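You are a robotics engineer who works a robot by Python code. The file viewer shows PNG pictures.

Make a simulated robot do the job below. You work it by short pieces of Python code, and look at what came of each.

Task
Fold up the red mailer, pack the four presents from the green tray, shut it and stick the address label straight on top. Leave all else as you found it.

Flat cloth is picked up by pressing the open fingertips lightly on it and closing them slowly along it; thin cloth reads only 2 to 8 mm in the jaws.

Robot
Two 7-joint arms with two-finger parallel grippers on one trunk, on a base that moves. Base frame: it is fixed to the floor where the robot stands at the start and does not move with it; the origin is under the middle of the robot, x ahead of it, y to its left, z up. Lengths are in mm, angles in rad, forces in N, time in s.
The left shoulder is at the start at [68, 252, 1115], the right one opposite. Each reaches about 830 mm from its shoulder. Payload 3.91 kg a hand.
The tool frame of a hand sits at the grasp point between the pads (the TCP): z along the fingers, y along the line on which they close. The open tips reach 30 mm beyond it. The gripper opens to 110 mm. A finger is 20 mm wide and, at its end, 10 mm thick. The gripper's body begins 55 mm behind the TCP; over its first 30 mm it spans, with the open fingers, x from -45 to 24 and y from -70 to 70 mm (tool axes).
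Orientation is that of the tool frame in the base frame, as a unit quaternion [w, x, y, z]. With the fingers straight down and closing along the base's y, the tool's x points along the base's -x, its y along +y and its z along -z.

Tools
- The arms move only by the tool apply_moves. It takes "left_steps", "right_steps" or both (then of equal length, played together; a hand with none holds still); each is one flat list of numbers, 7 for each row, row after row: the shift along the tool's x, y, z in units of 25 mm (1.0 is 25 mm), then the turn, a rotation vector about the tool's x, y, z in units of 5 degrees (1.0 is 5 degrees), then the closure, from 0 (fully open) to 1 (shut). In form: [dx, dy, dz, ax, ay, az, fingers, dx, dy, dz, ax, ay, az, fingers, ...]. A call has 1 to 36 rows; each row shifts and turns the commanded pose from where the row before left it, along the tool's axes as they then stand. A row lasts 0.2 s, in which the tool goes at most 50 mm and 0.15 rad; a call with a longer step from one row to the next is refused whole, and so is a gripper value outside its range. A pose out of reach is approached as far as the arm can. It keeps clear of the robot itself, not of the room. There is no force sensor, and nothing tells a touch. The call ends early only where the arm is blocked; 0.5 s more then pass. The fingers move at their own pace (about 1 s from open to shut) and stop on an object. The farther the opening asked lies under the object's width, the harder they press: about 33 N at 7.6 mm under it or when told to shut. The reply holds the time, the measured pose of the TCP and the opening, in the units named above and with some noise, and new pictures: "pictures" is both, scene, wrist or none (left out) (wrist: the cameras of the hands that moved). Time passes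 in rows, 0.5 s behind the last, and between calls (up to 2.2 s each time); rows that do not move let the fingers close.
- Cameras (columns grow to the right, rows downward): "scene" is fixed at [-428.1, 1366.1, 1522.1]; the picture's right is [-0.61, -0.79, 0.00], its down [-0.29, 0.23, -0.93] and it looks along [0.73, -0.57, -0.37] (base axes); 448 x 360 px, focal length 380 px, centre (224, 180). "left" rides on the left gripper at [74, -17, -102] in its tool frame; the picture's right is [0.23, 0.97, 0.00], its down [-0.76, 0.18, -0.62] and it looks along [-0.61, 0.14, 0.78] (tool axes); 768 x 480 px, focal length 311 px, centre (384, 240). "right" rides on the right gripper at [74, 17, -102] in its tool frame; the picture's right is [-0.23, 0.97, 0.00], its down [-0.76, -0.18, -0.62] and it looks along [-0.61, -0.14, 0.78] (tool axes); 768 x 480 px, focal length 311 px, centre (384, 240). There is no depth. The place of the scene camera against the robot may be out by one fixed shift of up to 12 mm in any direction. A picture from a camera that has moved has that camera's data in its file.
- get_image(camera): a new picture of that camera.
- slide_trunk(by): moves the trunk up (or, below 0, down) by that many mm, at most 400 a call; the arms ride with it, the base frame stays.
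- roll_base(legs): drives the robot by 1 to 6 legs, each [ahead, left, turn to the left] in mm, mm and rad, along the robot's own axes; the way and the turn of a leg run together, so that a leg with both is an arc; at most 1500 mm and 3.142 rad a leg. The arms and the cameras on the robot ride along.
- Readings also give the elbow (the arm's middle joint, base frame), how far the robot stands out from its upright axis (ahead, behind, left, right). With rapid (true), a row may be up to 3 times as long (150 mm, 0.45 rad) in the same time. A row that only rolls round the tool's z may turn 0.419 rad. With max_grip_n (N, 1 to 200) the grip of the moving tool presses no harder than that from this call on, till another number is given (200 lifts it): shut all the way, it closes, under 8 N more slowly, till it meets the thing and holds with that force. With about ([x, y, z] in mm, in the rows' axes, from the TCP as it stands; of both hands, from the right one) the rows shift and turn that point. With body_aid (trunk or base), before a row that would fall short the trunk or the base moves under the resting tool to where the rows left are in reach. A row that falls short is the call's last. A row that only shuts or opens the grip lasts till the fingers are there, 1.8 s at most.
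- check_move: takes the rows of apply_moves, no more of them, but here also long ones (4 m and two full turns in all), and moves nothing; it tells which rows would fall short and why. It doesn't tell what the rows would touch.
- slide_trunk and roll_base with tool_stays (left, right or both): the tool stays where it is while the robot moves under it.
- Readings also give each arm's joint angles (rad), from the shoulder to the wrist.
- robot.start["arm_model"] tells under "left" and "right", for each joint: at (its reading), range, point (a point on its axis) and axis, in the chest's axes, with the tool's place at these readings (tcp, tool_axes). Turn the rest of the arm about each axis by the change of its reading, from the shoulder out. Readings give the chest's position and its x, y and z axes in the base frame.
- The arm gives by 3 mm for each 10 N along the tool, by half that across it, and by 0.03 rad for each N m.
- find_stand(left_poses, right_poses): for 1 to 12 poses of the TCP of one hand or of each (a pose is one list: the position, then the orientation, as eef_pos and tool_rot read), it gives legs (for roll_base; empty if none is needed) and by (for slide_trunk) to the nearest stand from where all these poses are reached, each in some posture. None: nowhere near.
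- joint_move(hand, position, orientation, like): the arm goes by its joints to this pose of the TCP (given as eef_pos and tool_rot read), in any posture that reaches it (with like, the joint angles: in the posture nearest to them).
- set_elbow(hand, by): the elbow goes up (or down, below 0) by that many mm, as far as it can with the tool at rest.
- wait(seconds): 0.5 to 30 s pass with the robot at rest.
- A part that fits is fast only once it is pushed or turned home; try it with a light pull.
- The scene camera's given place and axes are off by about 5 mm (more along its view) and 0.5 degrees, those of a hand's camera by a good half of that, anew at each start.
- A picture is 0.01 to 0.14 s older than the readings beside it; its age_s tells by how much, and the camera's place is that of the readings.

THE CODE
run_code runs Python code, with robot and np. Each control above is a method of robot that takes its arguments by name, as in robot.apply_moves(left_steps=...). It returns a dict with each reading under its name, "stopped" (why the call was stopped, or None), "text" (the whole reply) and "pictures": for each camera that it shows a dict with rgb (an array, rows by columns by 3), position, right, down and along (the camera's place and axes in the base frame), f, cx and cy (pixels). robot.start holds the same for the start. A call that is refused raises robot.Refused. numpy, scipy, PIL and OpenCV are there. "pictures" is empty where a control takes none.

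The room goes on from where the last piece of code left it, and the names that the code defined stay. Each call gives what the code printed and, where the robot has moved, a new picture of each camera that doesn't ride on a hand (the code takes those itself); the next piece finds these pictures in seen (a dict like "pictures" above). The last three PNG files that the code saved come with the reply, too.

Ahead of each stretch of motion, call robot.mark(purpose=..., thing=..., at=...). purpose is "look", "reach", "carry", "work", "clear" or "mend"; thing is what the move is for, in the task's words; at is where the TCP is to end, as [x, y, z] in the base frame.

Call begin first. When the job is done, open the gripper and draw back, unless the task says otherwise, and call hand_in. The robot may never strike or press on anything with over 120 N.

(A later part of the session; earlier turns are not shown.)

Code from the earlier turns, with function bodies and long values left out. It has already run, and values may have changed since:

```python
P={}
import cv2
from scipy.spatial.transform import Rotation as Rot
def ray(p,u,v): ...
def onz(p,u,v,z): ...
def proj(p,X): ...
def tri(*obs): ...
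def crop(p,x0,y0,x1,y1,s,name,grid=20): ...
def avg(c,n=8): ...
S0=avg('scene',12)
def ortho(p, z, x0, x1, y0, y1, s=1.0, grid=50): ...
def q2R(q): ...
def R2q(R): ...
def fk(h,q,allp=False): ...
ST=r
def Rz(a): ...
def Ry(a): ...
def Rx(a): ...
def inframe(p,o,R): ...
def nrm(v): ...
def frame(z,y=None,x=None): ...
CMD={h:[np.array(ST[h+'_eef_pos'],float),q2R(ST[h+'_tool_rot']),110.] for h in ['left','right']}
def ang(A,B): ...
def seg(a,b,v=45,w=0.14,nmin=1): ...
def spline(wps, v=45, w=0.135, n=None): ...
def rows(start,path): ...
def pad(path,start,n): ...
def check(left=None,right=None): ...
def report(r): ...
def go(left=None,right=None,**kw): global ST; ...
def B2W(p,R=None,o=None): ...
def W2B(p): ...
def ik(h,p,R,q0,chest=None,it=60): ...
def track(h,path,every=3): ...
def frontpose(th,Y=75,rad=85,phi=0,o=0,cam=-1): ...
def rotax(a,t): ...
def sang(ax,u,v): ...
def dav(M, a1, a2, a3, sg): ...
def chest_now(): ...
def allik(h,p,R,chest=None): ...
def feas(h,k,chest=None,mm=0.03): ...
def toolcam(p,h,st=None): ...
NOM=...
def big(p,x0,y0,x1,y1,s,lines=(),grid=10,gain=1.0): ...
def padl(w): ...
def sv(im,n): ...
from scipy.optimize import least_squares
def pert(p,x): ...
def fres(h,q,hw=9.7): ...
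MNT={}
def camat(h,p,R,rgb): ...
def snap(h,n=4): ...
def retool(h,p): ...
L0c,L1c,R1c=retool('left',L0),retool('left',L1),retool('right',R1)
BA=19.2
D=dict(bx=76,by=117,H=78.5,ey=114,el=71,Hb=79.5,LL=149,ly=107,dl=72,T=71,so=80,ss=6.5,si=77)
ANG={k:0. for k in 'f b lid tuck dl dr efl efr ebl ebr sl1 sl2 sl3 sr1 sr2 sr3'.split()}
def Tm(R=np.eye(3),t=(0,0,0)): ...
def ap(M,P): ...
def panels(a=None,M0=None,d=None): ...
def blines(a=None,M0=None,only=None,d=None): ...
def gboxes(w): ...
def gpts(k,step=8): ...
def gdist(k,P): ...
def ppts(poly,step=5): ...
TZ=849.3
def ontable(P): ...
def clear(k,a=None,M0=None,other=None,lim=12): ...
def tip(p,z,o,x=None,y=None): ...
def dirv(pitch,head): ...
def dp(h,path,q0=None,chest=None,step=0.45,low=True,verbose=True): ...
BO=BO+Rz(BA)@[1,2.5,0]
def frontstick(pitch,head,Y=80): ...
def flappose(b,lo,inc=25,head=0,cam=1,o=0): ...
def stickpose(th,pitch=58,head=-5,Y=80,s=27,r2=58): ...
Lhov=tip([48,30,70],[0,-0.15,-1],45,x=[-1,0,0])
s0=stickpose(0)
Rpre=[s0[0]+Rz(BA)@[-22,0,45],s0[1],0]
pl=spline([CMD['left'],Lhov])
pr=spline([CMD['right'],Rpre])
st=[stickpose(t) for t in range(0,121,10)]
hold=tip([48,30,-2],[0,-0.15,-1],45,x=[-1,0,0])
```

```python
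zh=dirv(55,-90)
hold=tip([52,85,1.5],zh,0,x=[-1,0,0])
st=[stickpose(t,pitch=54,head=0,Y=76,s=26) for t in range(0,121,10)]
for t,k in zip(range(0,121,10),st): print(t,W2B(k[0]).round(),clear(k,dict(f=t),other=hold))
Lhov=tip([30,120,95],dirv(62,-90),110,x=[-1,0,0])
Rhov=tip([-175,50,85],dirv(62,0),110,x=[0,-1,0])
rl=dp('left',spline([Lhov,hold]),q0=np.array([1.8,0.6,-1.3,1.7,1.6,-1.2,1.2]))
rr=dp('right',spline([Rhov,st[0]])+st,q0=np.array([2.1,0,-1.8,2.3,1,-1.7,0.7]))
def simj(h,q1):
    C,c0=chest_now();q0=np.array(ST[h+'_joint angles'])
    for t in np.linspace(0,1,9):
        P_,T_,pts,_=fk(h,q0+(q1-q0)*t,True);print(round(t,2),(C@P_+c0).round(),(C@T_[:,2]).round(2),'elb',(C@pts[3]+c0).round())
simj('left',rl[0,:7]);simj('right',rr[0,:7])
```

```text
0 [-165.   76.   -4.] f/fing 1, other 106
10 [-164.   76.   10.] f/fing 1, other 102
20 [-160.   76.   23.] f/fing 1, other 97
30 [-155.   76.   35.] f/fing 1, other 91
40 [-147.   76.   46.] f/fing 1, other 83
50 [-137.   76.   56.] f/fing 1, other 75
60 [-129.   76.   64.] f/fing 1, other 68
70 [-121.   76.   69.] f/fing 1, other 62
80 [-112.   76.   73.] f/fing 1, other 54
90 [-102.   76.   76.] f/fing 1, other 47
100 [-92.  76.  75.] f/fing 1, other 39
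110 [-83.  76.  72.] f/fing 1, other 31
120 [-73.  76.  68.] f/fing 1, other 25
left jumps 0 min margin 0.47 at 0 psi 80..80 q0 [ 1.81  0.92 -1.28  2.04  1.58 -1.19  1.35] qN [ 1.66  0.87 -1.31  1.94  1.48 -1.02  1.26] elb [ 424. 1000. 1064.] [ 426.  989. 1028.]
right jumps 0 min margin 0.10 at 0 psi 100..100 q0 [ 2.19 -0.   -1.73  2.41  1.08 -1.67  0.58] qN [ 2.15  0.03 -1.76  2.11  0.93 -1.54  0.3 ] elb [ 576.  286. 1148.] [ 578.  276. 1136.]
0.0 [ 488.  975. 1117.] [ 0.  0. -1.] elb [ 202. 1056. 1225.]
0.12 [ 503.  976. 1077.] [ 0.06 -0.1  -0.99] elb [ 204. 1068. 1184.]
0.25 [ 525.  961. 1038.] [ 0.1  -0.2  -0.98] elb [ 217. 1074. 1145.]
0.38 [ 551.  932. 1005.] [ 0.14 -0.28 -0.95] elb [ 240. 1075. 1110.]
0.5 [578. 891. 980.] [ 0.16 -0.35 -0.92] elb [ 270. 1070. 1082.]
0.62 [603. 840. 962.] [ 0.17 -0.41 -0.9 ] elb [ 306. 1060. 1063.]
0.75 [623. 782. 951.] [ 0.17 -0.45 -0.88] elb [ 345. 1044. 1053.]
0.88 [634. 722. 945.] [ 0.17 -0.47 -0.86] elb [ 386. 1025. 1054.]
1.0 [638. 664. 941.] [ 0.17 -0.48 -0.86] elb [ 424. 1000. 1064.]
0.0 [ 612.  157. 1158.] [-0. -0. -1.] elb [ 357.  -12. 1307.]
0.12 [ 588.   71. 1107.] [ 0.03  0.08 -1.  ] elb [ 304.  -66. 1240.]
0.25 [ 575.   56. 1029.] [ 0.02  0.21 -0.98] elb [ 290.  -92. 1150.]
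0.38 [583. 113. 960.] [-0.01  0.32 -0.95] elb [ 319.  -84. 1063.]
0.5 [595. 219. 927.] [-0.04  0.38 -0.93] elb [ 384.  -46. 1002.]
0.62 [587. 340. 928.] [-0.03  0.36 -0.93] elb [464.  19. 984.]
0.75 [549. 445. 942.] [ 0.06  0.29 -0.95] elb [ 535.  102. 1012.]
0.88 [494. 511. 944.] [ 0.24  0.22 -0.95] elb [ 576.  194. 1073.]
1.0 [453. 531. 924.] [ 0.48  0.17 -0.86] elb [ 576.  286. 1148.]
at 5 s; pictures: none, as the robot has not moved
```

```python
print('hob burner',tri((S0,273,149.5),(R1c,300,300)),tri((S0,313.5,161.5),(R1c,225,175.5)))
R0c=retool('right',P['right'])
print(tri((R0c,631,224),(R1c,225,175.5)),tri((R0c,383,275),(R1c,0,229)))
for tp,pitch in (([-130,20,150],80),([-110,0,170],85),([-120,30,130],75),([-140,40,130],72)):
    k=tip(tp,dirv(pitch,0),110,x=[0,-1,0]);print(tp,pitch)
    rr=dp('right',spline([k,[st[0][0]+[-20,-7,30],st[0][1],0],st[0]])+st,q0=np.array([2.1,0,-1.8,2.3,1,-1.7,0.7]))
    if rr is not None: simj('right',rr[0,:7])
```

```text
hob burner (array([923. , -32.4, 926.6]), [16.7, 16.7]) (array([670.6, -39.3, 935.4]), [3.8, 3.8])
(array([678.8, -59.4, 908.4]), [0.0, 0.0]) (array([ 702.5, -420.9,  906. ]), [0.9, 0.9])
[-130, 20, 150] 80
right jumps 0 min margin 0.12 at 2 psi 88..96 q0 [ 2.15  0.16 -1.38  2.26  1.51 -1.74  0.23] qN [ 2.1   0.04 -1.72  2.11  0.9  -1.59  0.27] elb [ 580.  232. 1145.] [ 580.  273. 1118.]
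0.0 [ 612.  157. 1158.] [-0. -0. -1.] elb [ 357.  -12. 1307.]
0.12 [ 587.   81. 1126.] [ 0.03  0.12 -0.99] elb [ 305.  -63. 1247.]
0.25 [ 574.   62. 1068.] [ 0.04  0.27 -0.96] elb [ 288.  -90. 1166.]
0.38 [ 581.  101. 1013.] [ 0.01  0.4  -0.91] elb [ 310.  -89. 1084.]
0.5 [595. 185. 984.] [-0.05  0.49 -0.87] elb [ 367.  -61. 1024.]
0.62 [597. 290. 985.] [-0.1   0.48 -0.87] elb [ 443.   -8. 1001.]
0.75 [ 572.  393. 1001.] [-0.1   0.4  -0.91] elb [ 515.   63. 1019.]
0.88 [ 526.  472. 1011.] [ 0.01  0.25 -0.97] elb [ 566.  145. 1072.]
1.0 [ 478.  516. 1000.] [ 0.24  0.08 -0.97] elb [ 580.  232. 1145.]
[-110, 0, 170] 85
right jumps 0 min margin 0.12 at 3 psi 88..96 q0 [ 2.19  0.23 -1.34  2.15  1.65 -1.73  0.08] qN [ 2.1   0.04 -1.72  2.11  0.9  -1.59  0.27] elb [ 577.  209. 1161.] [ 580.  273. 1118.]
0.0 [ 612.  157. 1158.] [-0. -0. -1.] elb [ 357.  -12. 1307.]
0.12 [ 588.   82. 1133.] [ 0.04  0.13 -0.99] elb [ 305.  -62. 1250.]
0.25 [ 576.   60. 1082.] [ 0.06  0.29 -0.96] elb [ 286.  -89. 1172.]
0.38 [ 584.   94. 1032.] [ 0.03  0.44 -0.9 ] elb [ 307.  -90. 1093.]
0.5 [ 601.  171. 1005.] [-0.03  0.53 -0.85] elb [ 363.  -66. 1035.]
0.62 [ 607.  272. 1006.] [-0.11  0.53 -0.84] elb [ 437.  -18. 1013.]
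0.75 [ 588.  374. 1022.] [-0.14  0.44 -0.89] elb [ 510.   48. 1032.]
0.88 [ 547.  456. 1033.] [-0.06  0.26 -0.96] elb [ 561.  126. 1087.]
1.0 [ 504.  506. 1026.] [ 0.15  0.05 -0.99] elb [ 577.  209. 1161.]
[-120, 30, 130] 75
right jumps 0 min margin 0.12 at 2 psi 92..96 q0 [ 2.18  0.14 -1.47  2.27  1.41 -1.68  0.26] qN [ 2.1   0.04 -1.72  2.11  0.9  -1.59  0.27] elb [ 579.  238. 1153.] [ 580.  273. 1118.]
0.0 [ 612.  157. 1158.] [-0. -0. -1.] elb [ 357.  -12. 1307.]
0.12 [ 588.   79. 1123.] [ 0.04  0.11 -0.99] elb [ 305.  -64. 1246.]
0.25 [ 577.   60. 1062.] [ 0.05  0.25 -0.97] elb [ 288.  -90. 1164.]
0.38 [ 586.  102. 1004.] [ 0.03  0.39 -0.92] elb [ 312.  -88. 1082.]
0.5 [601. 190. 975.] [-0.02  0.47 -0.88] elb [ 370.  -59. 1022.]
0.62 [603. 301. 976.] [-0.07  0.47 -0.88] elb [ 447.   -5. 1001.]
0.75 [576. 406. 991.] [-0.05  0.39 -0.92] elb [ 520.   67. 1022.]
0.88 [528. 485. 998.] [ 0.07  0.25 -0.97] elb [ 568.  151. 1078.]
1.0 [483. 525. 984.] [ 0.31  0.11 -0.95] elb [ 579.  238. 1153.]
[-140, 40, 130] 72
right jumps 0 min margin 0.12 at 2 psi 92..96 q0 [ 2.17  0.1  -1.47  2.32  1.36 -1.72  0.35] qN [ 2.1   0.04 -1.72  2.11  0.9  -1.59  0.27] elb [ 579.  253. 1149.] [ 580.  273. 1118.]
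0.0 [ 612.  157. 1158.] [-0. -0. -1.] elb [ 357.  -12. 1307.]
0.12 [ 587.   78. 1120.] [ 0.03  0.11 -0.99] elb [ 305.  -64. 1244.]
0.25 [ 575.   61. 1057.] [ 0.04  0.25 -0.97] elb [ 288.  -91. 1160.]
0.38 [582. 106. 998.] [ 0.01  0.38 -0.93] elb [ 314.  -87. 1076.]
0.5 [596. 198. 969.] [-0.04  0.45 -0.89] elb [ 374.  -55. 1016.]
0.62 [595. 309. 971.] [-0.07  0.45 -0.89] elb [452.   2. 995.]
0.75 [565. 414. 988.] [-0.03  0.37 -0.93] elb [ 524.   77. 1018.]
0.88 [514. 490. 995.] [ 0.11  0.24 -0.96] elb [ 571.  164. 1075.]
1.0 [466. 527. 981.] [ 0.35  0.12 -0.93] elb [ 579.  253. 1149.]
at 5 s; pictures: none, as the robot has not moved
```

```python
def jm(h,k,like):
    global ST
    r=robot.joint_move(hand=h,position=[float(x) for x in k[0]],orientation=R2q(k[1]),like=[float(x) for x in like]);ST={**ST,**r}
    CMD[h]=[k[0].copy(),k[1].copy(),CMD[h][2]];report(r);return r
Lhov=tip([20,125,150],dirv(66,-90),110,x=[-1,0,0])
Rhov=tip([-110,0,170],dirv(85,0),110,x=[0,-1,0])
rl=dp('left',spline([Lhov,hold],n=6),q0=np.array([1.8,0.6,-1.3,1.7,1.6,-1.2,1.2]))
robot.mark(purpose='reach',thing='red mailer',at=Lhov[0].tolist())
jm('left',Lhov,rl[0,:7])
L2=snap('left')
robot.mark(purpose='reach',thing='red mailer',at=Rhov[0].tolist())
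jm('right',Rhov,[2.19,0.23,-1.34,2.15,1.65,-1.73,0.08])
R2=snap('right')
sv(big(L2,0,0,768,360,2,blines(),grid=50),'a');sv(big(R2,0,0,768,360,2,blines(),grid=50),'b')
```

```text
left jumps 0 min margin 0.45 at 0 psi 80..80 q0 [ 1.98  0.91 -1.27  2.06  1.69 -1.35  1.43] qN [ 1.66  0.87 -1.31  1.94  1.48 -1.02  1.26] elb [ 433.  998. 1103.] [ 426.  989. 1028.]
left [ 616.3  672.3 1027.6] err [-0.4  1.2 -0.6] rot err [ 0.1  0.1 -0. ] open 109.8 q [ 1.99  0.89 -1.2   2.06  1.72 -1.45  1.46] elbow [438.0, 997.6, 1109.7]
right [ 612.8  158.3 1159. ] err [0.8 0.7 1.9] rot err [-0.1  0.1  0. ] open 110.0 q [ 0.14  2.21  0.7   1.82  2.21 -1.64  0.61] elbow [355.4, -8.7, 1311.9]
t 8.2 chest [215.7, 489.8, 1126.1] stopped None
left [ 616.5  672.4 1027.9] err [-0.2  1.3 -0.3] rot err [ 0.1  0.1 -0. ] open 109.8 q [ 2.    0.89 -1.2   2.06  1.72 -1.46  1.46] elbow [436.6, 997.3, 1106.5]
right [ 535.4  498.4 1049.6] err [-1.2  0.4 -1.1] rot err [-0.1  0.1  0.1] open 110.0 q [ 2.39  0.3  -1.48  2.01  1.84 -1.59 -0.12] elbow [561.4, 188.3, 1219.7]
t 13.6 chest [216.5, 488.7, 1124.6] stopped None
at 14 s; pictures: scene, a.png, b.png
```

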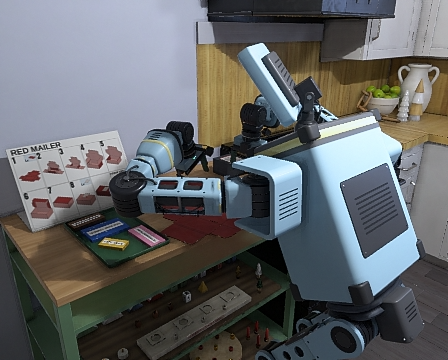

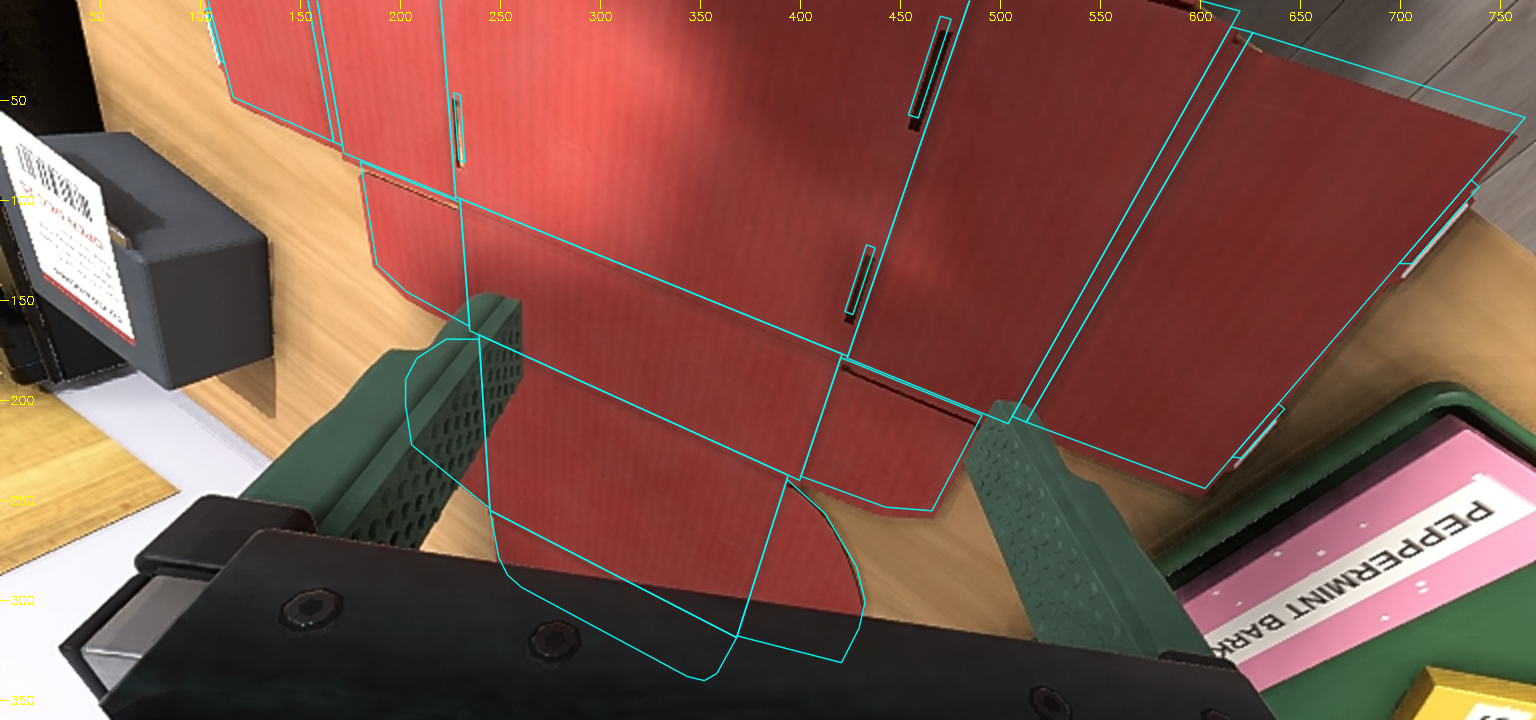

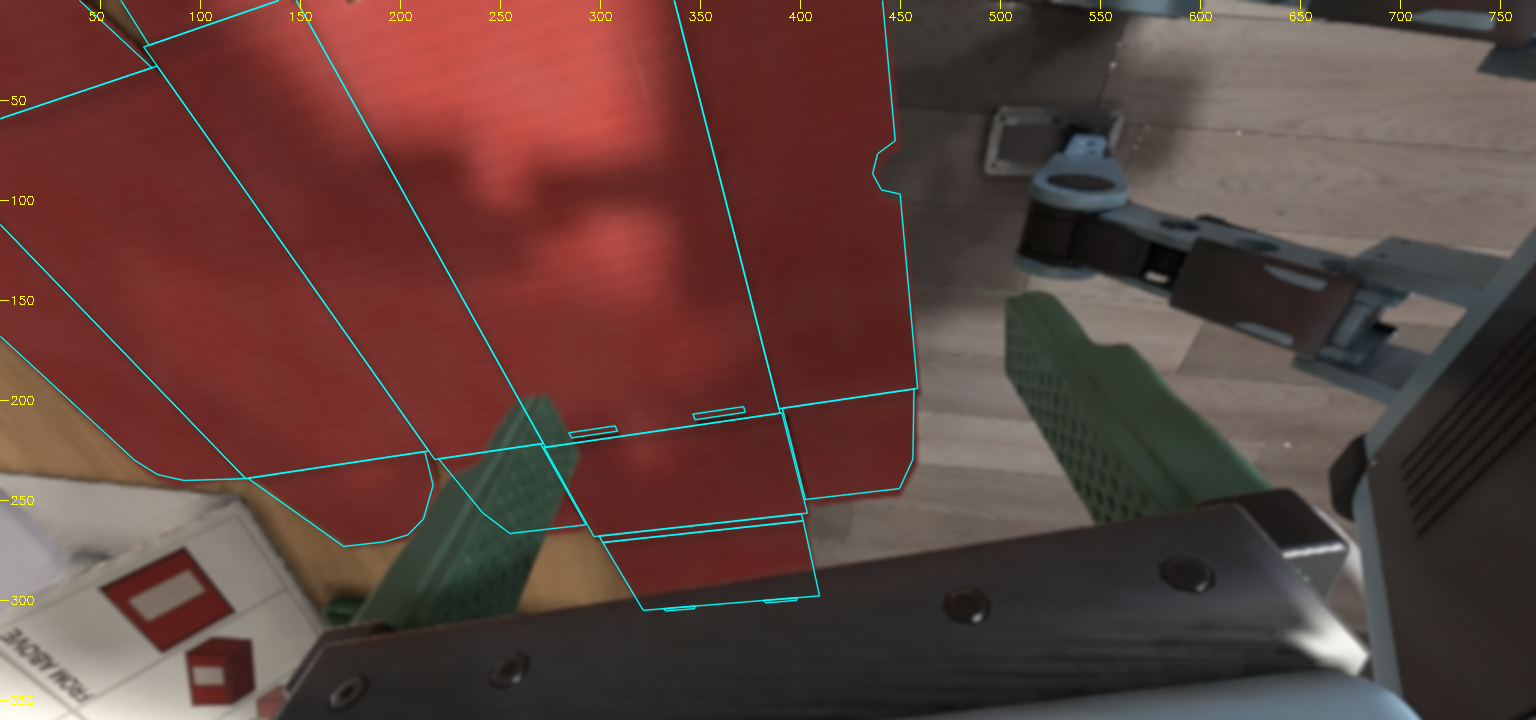

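```python
from scipy.ndimage import map_coordinates,gaussian_filter
def redness(p):
    if 'red' not in p:
        c=gaussian_filter(p['rgb'].astype(float),(0.6,0.6,0))+4;p['red']=(c[...,0]-c[...,1])/(c[...,0]+c[...,1]);p['lum']=np.log(c[...,0])
    return p['red']
def gmask(p,w):
    m=np.zeros((480,768),np.uint8);q=MNT[p['h']]
    for n,(lo,hi) in gboxes(w).items():
        if n in('wrist','cam','rear'): continue
        lo=np.array(lo,float)-1.5;hi=np.array(hi,float)+1.5
        if n=='body': lo=np.array([-45,-78,-85]);hi=np.array([24,78,-49])
        c=np.array([[x,y,z] for x in (lo[0],hi[0]) for y in (lo[1],hi[1]) for z in (lo[2],hi[2])])
        cv2.fillConvexPoly(m,cv2.convexHull(proj(q,c).astype(np.int32)),1)
    m[345:]=1
    return m
def edge_obs(p,A,B,mode,w,rng=9,step=12):
    redness(p);m=gmask(p,w);out=[];n=max(2,int(np.linalg.norm(B-A)/step))
    for t in (np.arange(n)+.5)/n*0.9+0.05:
        X=A+(B-A)*t
        if (X-p['position'])@p['along']<20: continue
        u=proj(p,X);d=nrm(proj(p,X+nrm(B-A))-u);nn=np.array([-d[1],d[0]]);s=np.arange(-rng,rng+.01,0.25)
        q=u+s[:,None]*nn
        if q.min()<3 or q[:,0].max()>764 or q[:,1].max()>476 or m[q[:,1].astype(int),q[:,0].astype(int)].any(): continue
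        def prof(im): return np.mean([map_coordinates(im,[q[:,1]-.5+k*d[1],q[:,0]-.5+k*d[0]],order=1) for k in range(-3,4)],0)
        if mode=='sil':
            v=prof(p['red']);g=np.abs(np.gradient(v));i=g.argmax()
            if abs(v[0]-v[-1])<0.12 or max(v[0],v[-1])<0.3: continue
        elif mode=='dark':
            v=prof(p['lum']);g=np.r_[np.zeros(8),(v[:-16]+v[16:])/2-v[8:-8],np.zeros(8)];i=g.argmax()
            if g[i]<0.03 or prof(p['red']).min()<0.25: continue
        else:
            v=prof(p['lum']);g=np.abs(np.gradient(v))+2*np.abs(np.gradient(prof(p['red'])));i=g.argmax()
            if g[i]<0.008: continue
        if 1<i<len(s)-2: out.append((t,q[i],nn))
    return out
EDG=[('f',2,3,'sil'),('f',7,8,'sil'),('tuck',4,5,'sil'),('f',0,1,'dark'),('b',0,1,'dark'),('lid',0,1,'dark'),('tuck',0,1,'dark')]
for n in 'lr': EDG+=[('ef'+n,1,2,'sil'),('eb'+n,1,2,'sil'),('ef'+n,4,0,'dark'),('eb'+n,4,0,'dark'),('s'+n+'1',0,1,'dark'),('s'+n+'3',2,3,'sil'),('s'+n+'3',1,2,'sil'),('s'+n+'3',3,0,'sil'),('d'+n,6,0,'dark'),('d'+n,4,5,'sil')]
PICS=[L0c,L1c,L2,R1c,R2];MNT0=dict(MNT);keys=['bx','by','H','ey','el','Hb','LL','ly','si','T'];D0=dict(D);BO0=BO.copy();BA0=BA
MX={h:np.r_[MNT[h]['position']-NOM[h]['position'],np.degrees(Rot.from_matrix(np.stack([MNT[h][k] for k in ['right','down','along']],1)@np.linalg.inv(np.stack([NOM[h][k] for k in ['right','down','along']],1))).as_rotvec())] for h in NOM}
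def unpack(x):
    m={'left':pert(NOM['left'],x[:6]),'right':pert(NOM['right'],x[6:12])};M0=Tm(Rz(BA0+x[15]),BO0+x[12:15]);d={k:D0[k]+x[16+i] for i,k in enumerate(keys)}
    cams=[]
    for i,p in enumerate(PICS):
        e=x[26+6*i:32+6*i];R=Rot.from_rotvec(np.radians(e[3:])).as_matrix()@p['R'];q=dict(p);q['position']=p['tcp']+e[:3]+R@m[p['h']]['position']
        for k in ['right','down','along']: q[k]=R@m[p['h']][k]
        cams.append(q)
    return m,M0,d,cams
x=np.r_[MX['left'],MX['right'],np.zeros(14+30)]
for p in PICS: redness(p)
for it,rng in enumerate((9,6,4)):
    m,M0,d,cams=unpack(x);o,_=panels(None,M0,d);obs=[]
    for i,c in enumerate(cams):
        for n,a,b,mode in EDG:
            e=edge_obs(c,o[n][a],o[n][b],mode,110,rng)
            if e: obs.append((i,n,a,b,np.array([k[0] for k in e]),np.array([k[1] for k in e]),np.array([k[2] for k in e])))
    def res(x):
        m,M0,d,cams=unpack(x);o,_=panels(None,M0,d);r=[]
        for i,n,a,b,t,u,nn in obs: r+=list(((proj(cams[i],o[n][a]+(o[n][b]-o[n][a])*t[:,None])-u)*nn).sum(1)/np.sqrt(max(1,len(t)/4))/0.7)
        pe=x[26:].reshape(-1,6)/np.array([.8,.8,.8,.08,.08,.08]);pe[0]/=2.5
        return np.r_[r,np.array(fres('left',m['left']))/1.5,np.array(fres('right',m['right']))/1.5,x[:3]/3,x[3:6]/.3,x[6:9]/3,x[9:12]/.3,x[16:26]/3,pe.ravel()]
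    s=least_squares(res,x,loss='soft_l1');x=s.x;print(sum(len(k[4]) for k in obs),np.std(s.fun).round(2),x[:16].round(2))
m,M0,d,cams=unpack(x);print({k:round(v,1) for k,v in d.items()},x[26:].reshape(-1,6).round(2))
sv(big(cams[2],0,0,768,360,2,blines(None,M0,d=d),grid=50),'a');sv(big(cams[4],0,0,768,360,2,blines(None,M0,d=d),grid=50),'b')
```

```text
340 1.03 [-1.34  0.49  4.48 -0.33  0.05  0.05  0.83 -0.38 -1.36  0.29 -0.13 -0.02
  0.23  1.89  1.08 -0.2 ]
357 0.72 [-1.41  0.32  4.49 -0.38  0.07  0.    0.82 -0.36 -1.33  0.29 -0.13 -0.01
  0.4   1.97  0.9  -0.2 ]
369 0.47 [-1.37  0.39  4.47 -0.37  0.06  0.03  0.8  -0.31 -1.36  0.31 -0.12 -0.01
  0.35  1.91  0.93 -0.21]
{'bx': np.float64(76.2), 'by': np.float64(118.2), 'H': np.float64(79.1), 'ey': np.float64(115.0), 'el': np.float64(72.0), 'Hb': np.float64(78.8), 'LL': np.float64(150.0), 'ly': np.float64(106.8), 'si': np.float64(76.2), 'T': np.float64(71.7)} [[-1.95  1.55  1.3   0.11  0.05 -0.14]
 [ 0.21 -2.02 -0.12 -0.02 -0.   -0.01]
 [-1.94 -0.05 -0.68  0.    0.01  0.03]
 [ 0.03  0.45  0.2   0.01  0.02  0.01]
 [ 1.73  0.22  0.29  0.02 -0.01 -0.02]]
at 14 s; pictures: a.png, b.png
```

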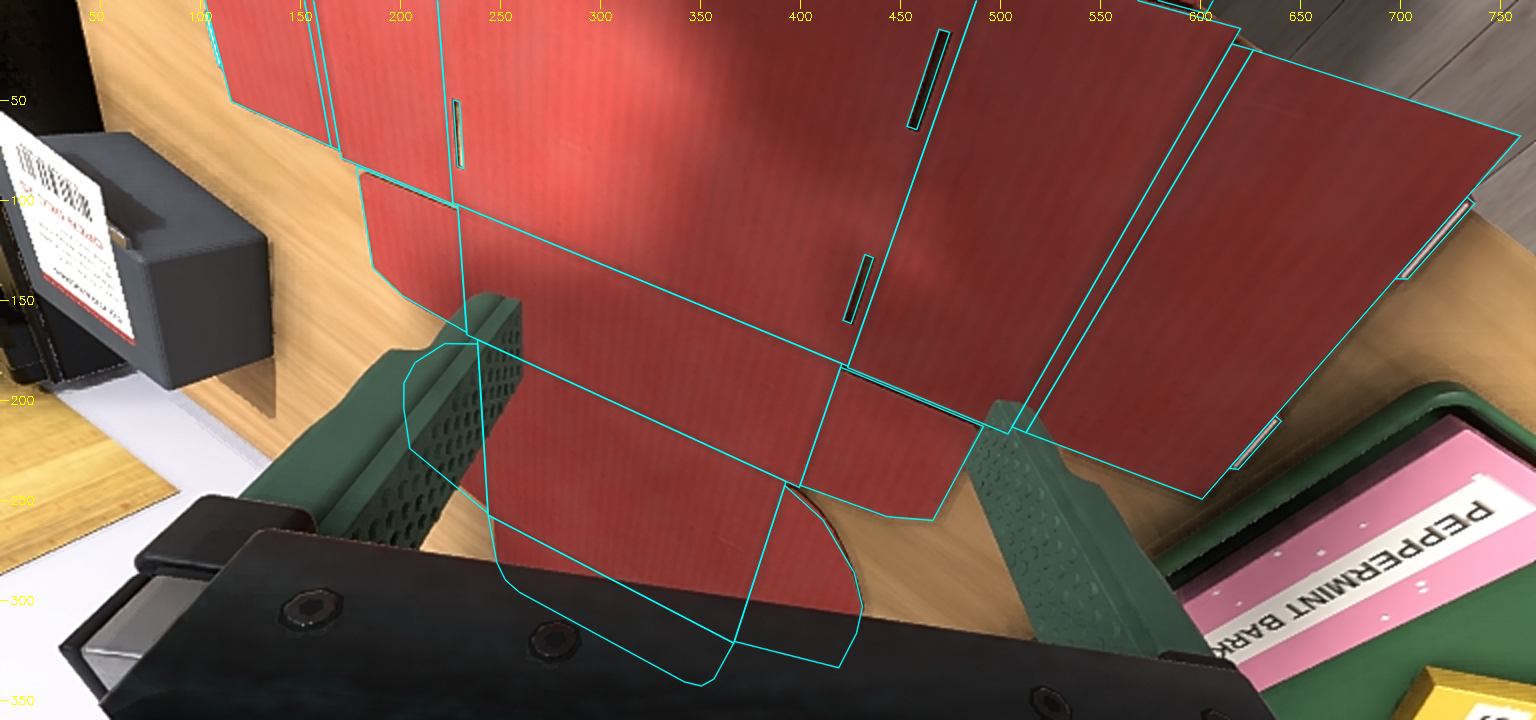

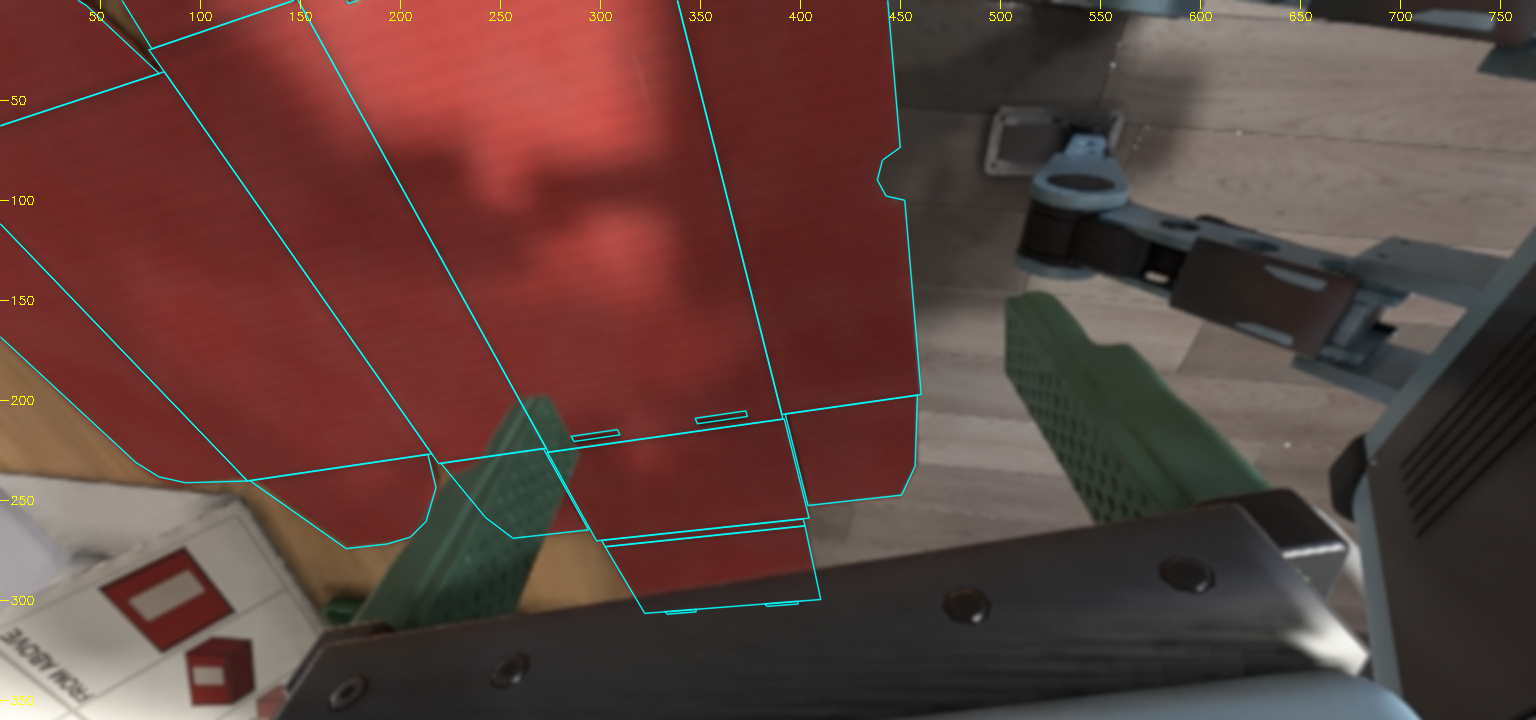

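```python
MNT=m;D.update({k:float(v) for k,v in d.items()});BO=BO0+x[12:15];BA=BA0+x[15];TZ=BO[2]-1.6
def setopen(path,o): return [[k[0],k[1],o] for k in path]
def off(k,d,o=None): return [k[0]+Rz(BA)@np.array(d,float),k[1],k[2] if o is None else o]
def back(k,d,o=None): return [k[0]-k[1][:,2]*d,k[1],k[2] if o is None else o]
hold=tip([52,85,1.5],zh,0,x=[-1,0,0])
st=[stickpose(t,pitch=54,head=0,Y=76,s=26) for t in range(0,121,10)]
pl=setopen(spline([CMD['left'],off(hold,[0,4,22])],v=28)+seg(off(hold,[0,4,22]),hold,v=8),0)
a=off(st[0],[-8,0,0])
pr=setopen(spline([CMD['right'],back(a,62)],v=30)+seg(back(a,62),a,v=22),0)
print(len(pl),len(pr));t=check(left=pl,right=pr+st)
print([clear(k) for k in pr[-5:]])
if 'every row' in t:
    robot.mark(purpose='reach',thing='red mailer',at=a[0].tolist())
    go(left=pl,right=pr)
    L3=snap('left');R3=snap('right')
    sv(big(L3,0,0,768,360,2,blines(),grid=50),'a');sv(big(R3,0,0,768,360,2,blines(),grid=50),'b')
```

```text
8 10
right hand would fall short: row 5, 6, 7 (row 5: the arm would meet the robot's body; short by 17.0 mm and 0.052 rad; another posture of the arm reaches the last pose; with body_aid the robot looks for a place from which the rows are in reach)
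['', '', '', 'f/fing 7', 'f/fing 7']
at 14 s; pictures: scene
```

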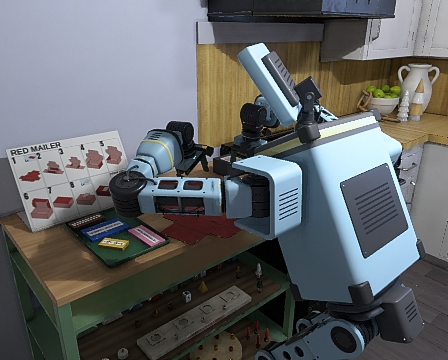

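```python
st=[stickpose(t,pitch=56,head=0,Y=76,s=26) for t in range(0,121,10)]
a=off(st[0],[-6,0,0])
w1=tip([-172,74,25],dirv(76,0),0,x=[0,-1,0]);w2=tip([-168,76,-12],dirv(67,0),0,x=[0,-1,0])
pr=setopen(spline([CMD['right'],w1],v=30)+spline([w1,w2,a],v=20,w=0.1),0)
print(len(pl),len(pr));t=check(left=pl,right=pr+st)
print([clear(k) for k in pr[-6:]])
if 'every row' in t:
    robot.mark(purpose='reach',thing='red mailer',at=a[0].tolist())
    go(left=pl,right=pr)
    L3=snap('left');R3=snap('right')
    sv(big(L3,0,0,768,360,2,blines(),grid=50),'a');sv(big(R3,0,0,768,360,2,blines(),grid=50),'b')
```

```text
8 10
every row is in reach
['', '', 'f/fing 11', 'f/fing 6', 'f/fing 7', 'f/fing 5']
left [660.5 651.2 882.1] err [1.3 0.7 4.3] rot err [-0.4 -0.1 -0. ] open 0.0 q [ 1.68  0.88 -1.31  1.93  1.51 -1.02  1.24] elbow [426.4, 994.1, 1031.0]
right [455.9 554.5 846. ] err [-0.9  1.4 -2. ] rot err [ 0.2 -0.2  0. ] open 0.0 q [ 2.19 -0.17 -2.03  2.29  0.87 -1.52  0.75] elbow [566.0, 336.7, 1140.4]
t 16.0 chest [215.8, 489.4, 1122.4] stopped None
>> left joints allow a turn about the tool's z of: [4.189, -1.745]
>> right joints allow a turn about the tool's z of: [2.793, -0.349]
at 16 s; pictures: scene, a.png, b.png
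```

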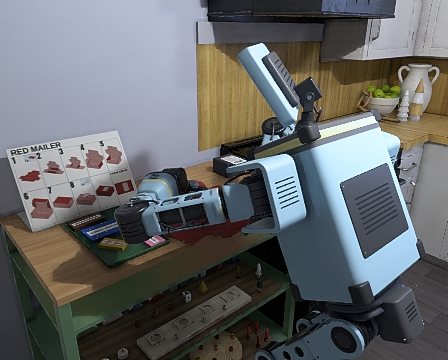

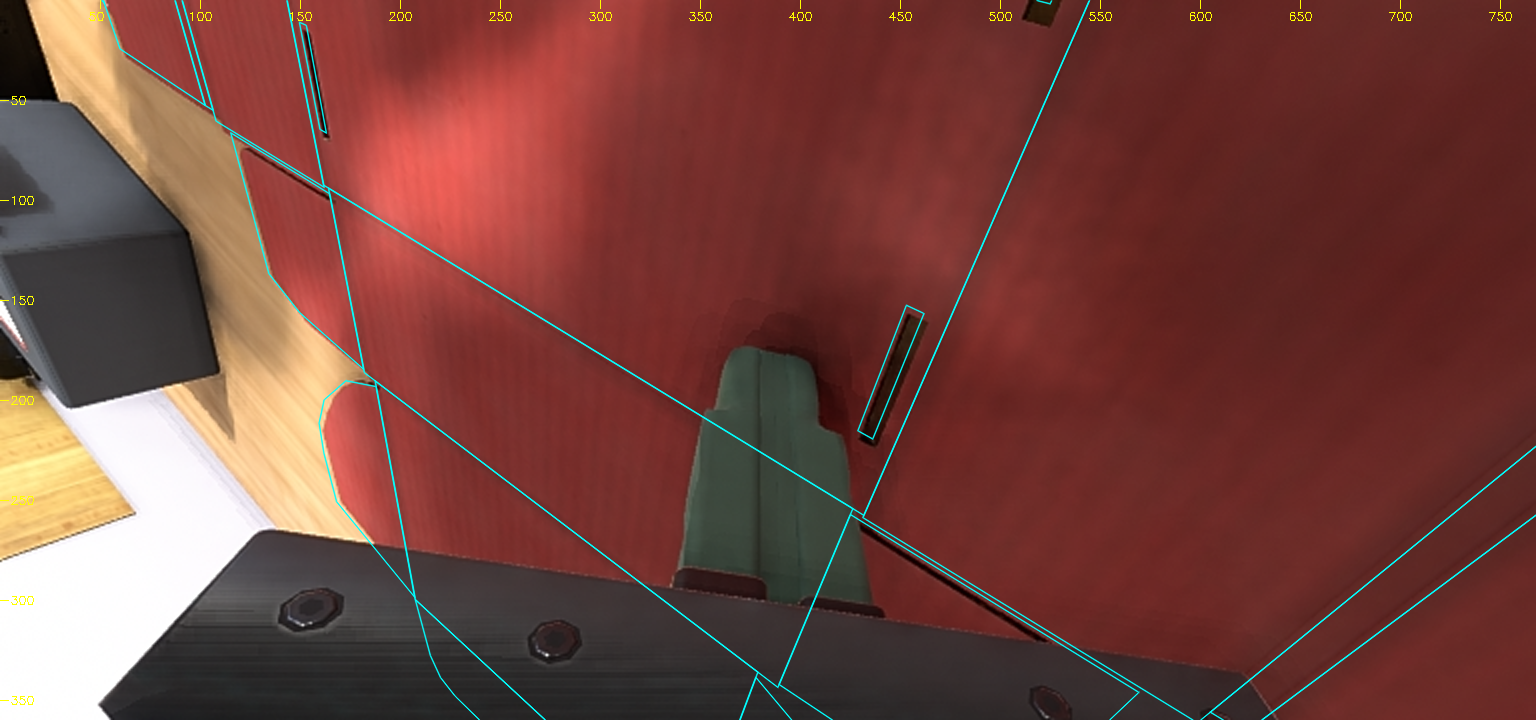

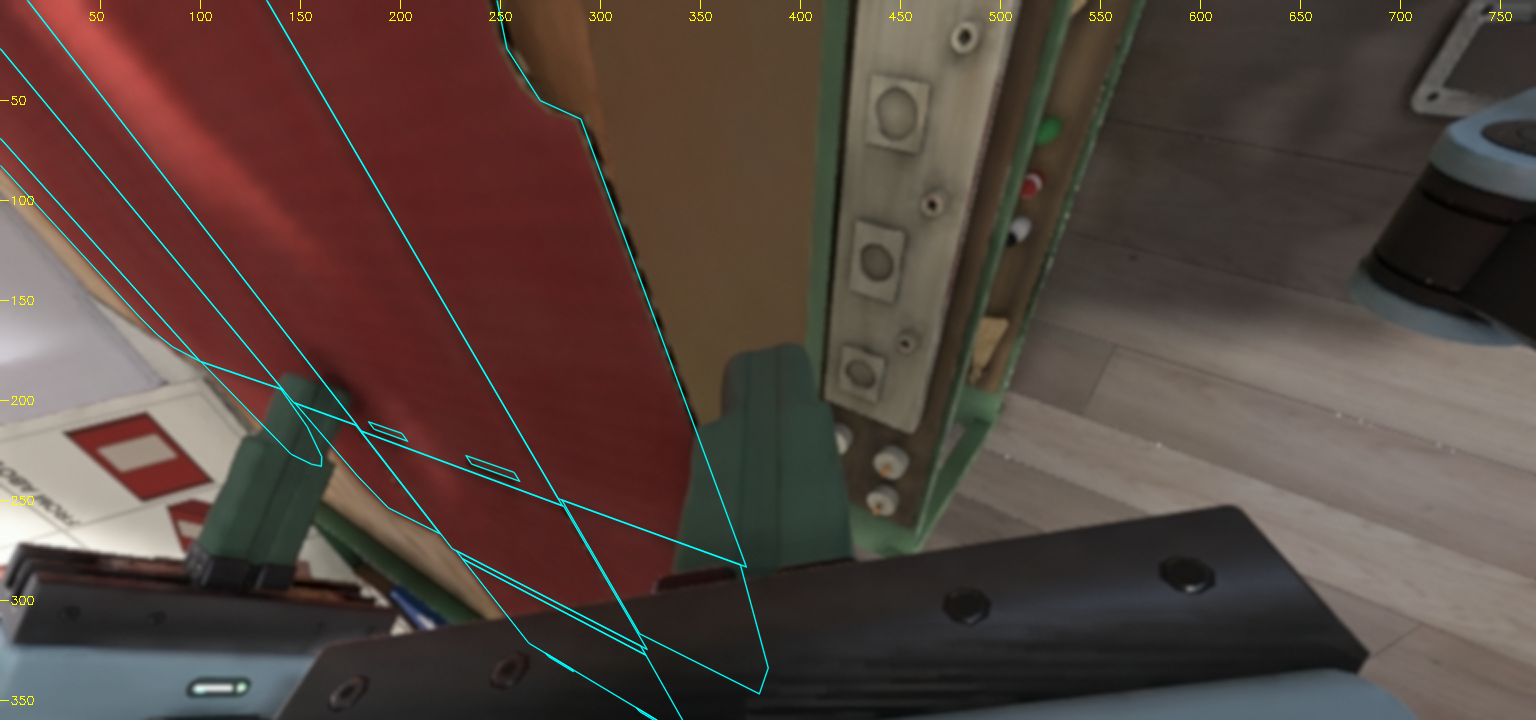

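```python
robot.mark(purpose='work',thing='red mailer front wall',at=st[-1][0].tolist())
go(right=st)
L4=snap('left');R4=snap('right')
sv(big(L4,0,0,768,360,2,blines(dict(f=120)),grid=50),'a');sv(big(R4,0,0,768,360,2,blines(dict(f=120)),grid=50,gain=1.4),'b')
```

```text
left [663.4 651.3 882.4] err [4.2 0.8 4.6] rot err [-0.3 -0.7  0.3] open 0.0 q [ 1.67  0.87 -1.31  1.93  1.5  -1.02  1.24] elbow [425.9, 990.0, 1032.9]
right [548.3 585.8 921. ] err [-1.5  0.7  0.1] rot err [0.  0.2 0.1] open 0.0 q [ 2.31 -0.01 -1.86  2.09  1.05 -1.38  0.37] elbow [571.4, 288.5, 1184.9]
t 19.1 chest [216.0, 489.7, 1125.9] stopped None
>> right joints allow a turn about the tool's z of: [3.142, -2.269]
at 19 s; pictures: scene, a.png, b.png
```

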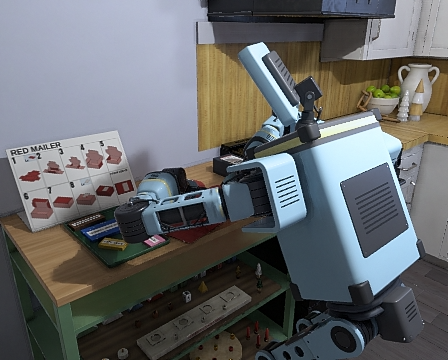

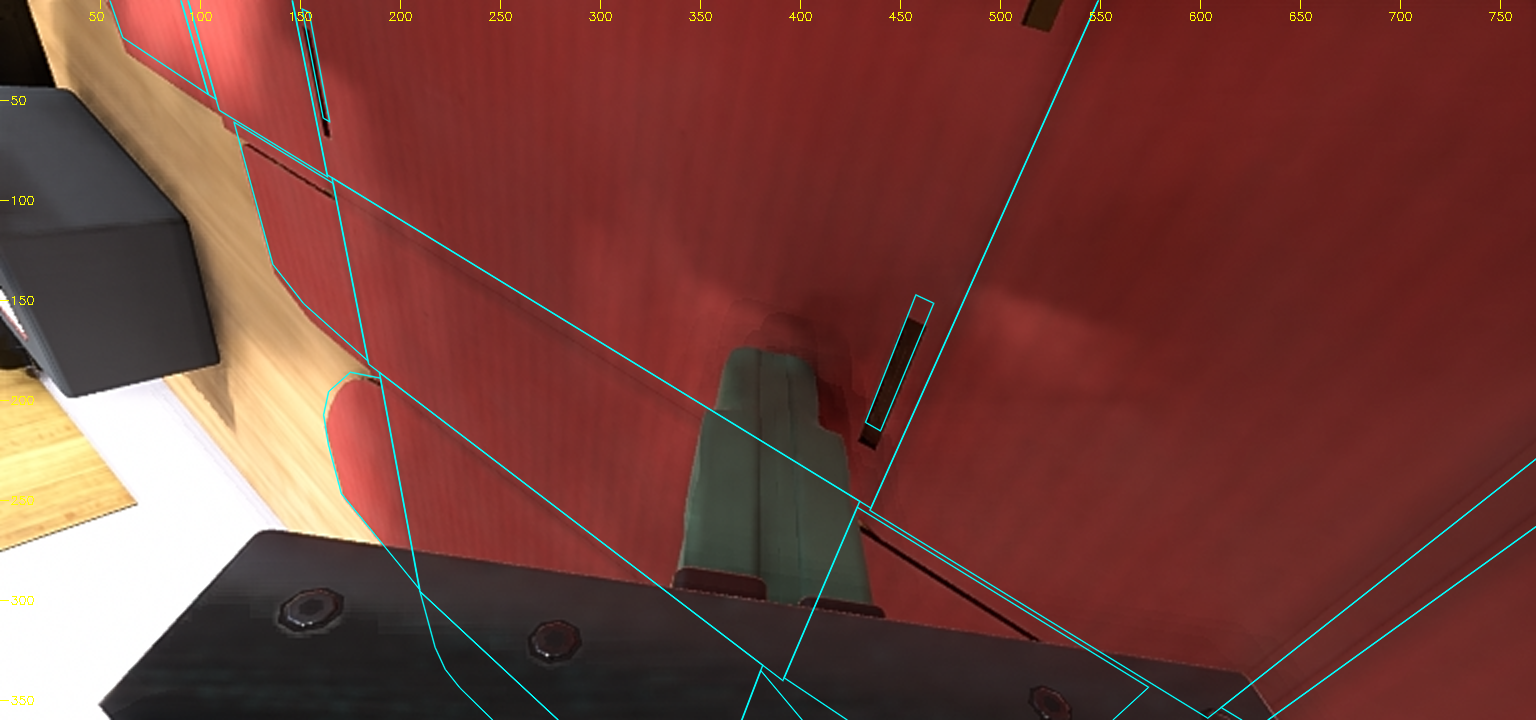

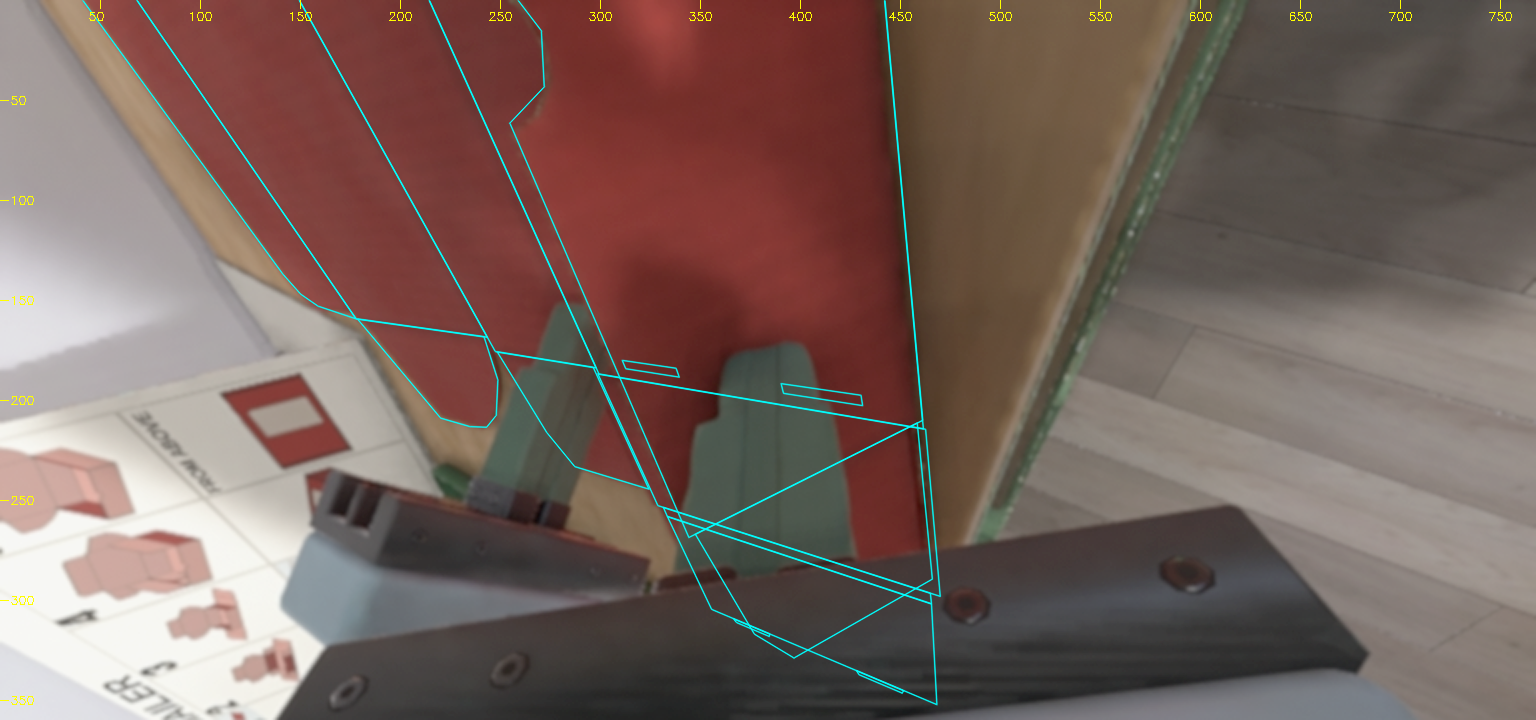

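```python
zr=dirv(68,90)
Rpre=tip([-78,-78,112],zr,80,x=[0,-1,0])
w1=tip([-84,62,88],dirv(62,5),0,x=[0,-1,0]);w2=tip([-86,10,108],dirv(76,25),30,x=[0,-1,0])
pr=spline([CMD['right'],w1,w2,Rpre],v=32)
t=check(right=pr);print([clear(k,dict(f=90),other=CMD['left']) for k in pr])
if 'every row' in t:
    robot.mark(purpose='reach',thing='red mailer front wall',at=Rpre[0].tolist())
    go(right=pr)
    R5=snap('right')
    sv(big(R5,0,0,768,360,2,blines(dict(f=90)),grid=50,gain=1.4),'b');sv(big(R5,0,0,768,360,2,grid=50,gain=1.4),'a')
```

```text
every row is in reach
['f/fing -3, other 47', 'other 69', 'other 85', 'other 107', 'other 118', 'other 135', 'other 156']
left [661.8 650.9 880.8] err [2.6 0.4 3. ] rot err [-0.2 -0.5  0.2] open 0.0 q [ 1.68  0.88 -1.31  1.94  1.5  -1.02  1.25] elbow [426.5, 992.5, 1032.7]
right [601.4 427.3 990.5] err [ 2.8  0.2 -1. ] rot err [ 0.4 -0.2  0.2] open 80.3 q [ 2.19  0.69 -1.55  1.99  1.9  -1.29 -0.57] elbow [533.3, 65.2, 1146.7]
t 20.9 chest [215.7, 489.7, 1123.2] stopped None
>> right joints allow a turn about the tool's z of: [4.189, -2.443]
at 21 s; pictures: scene, b.png, a.png
```

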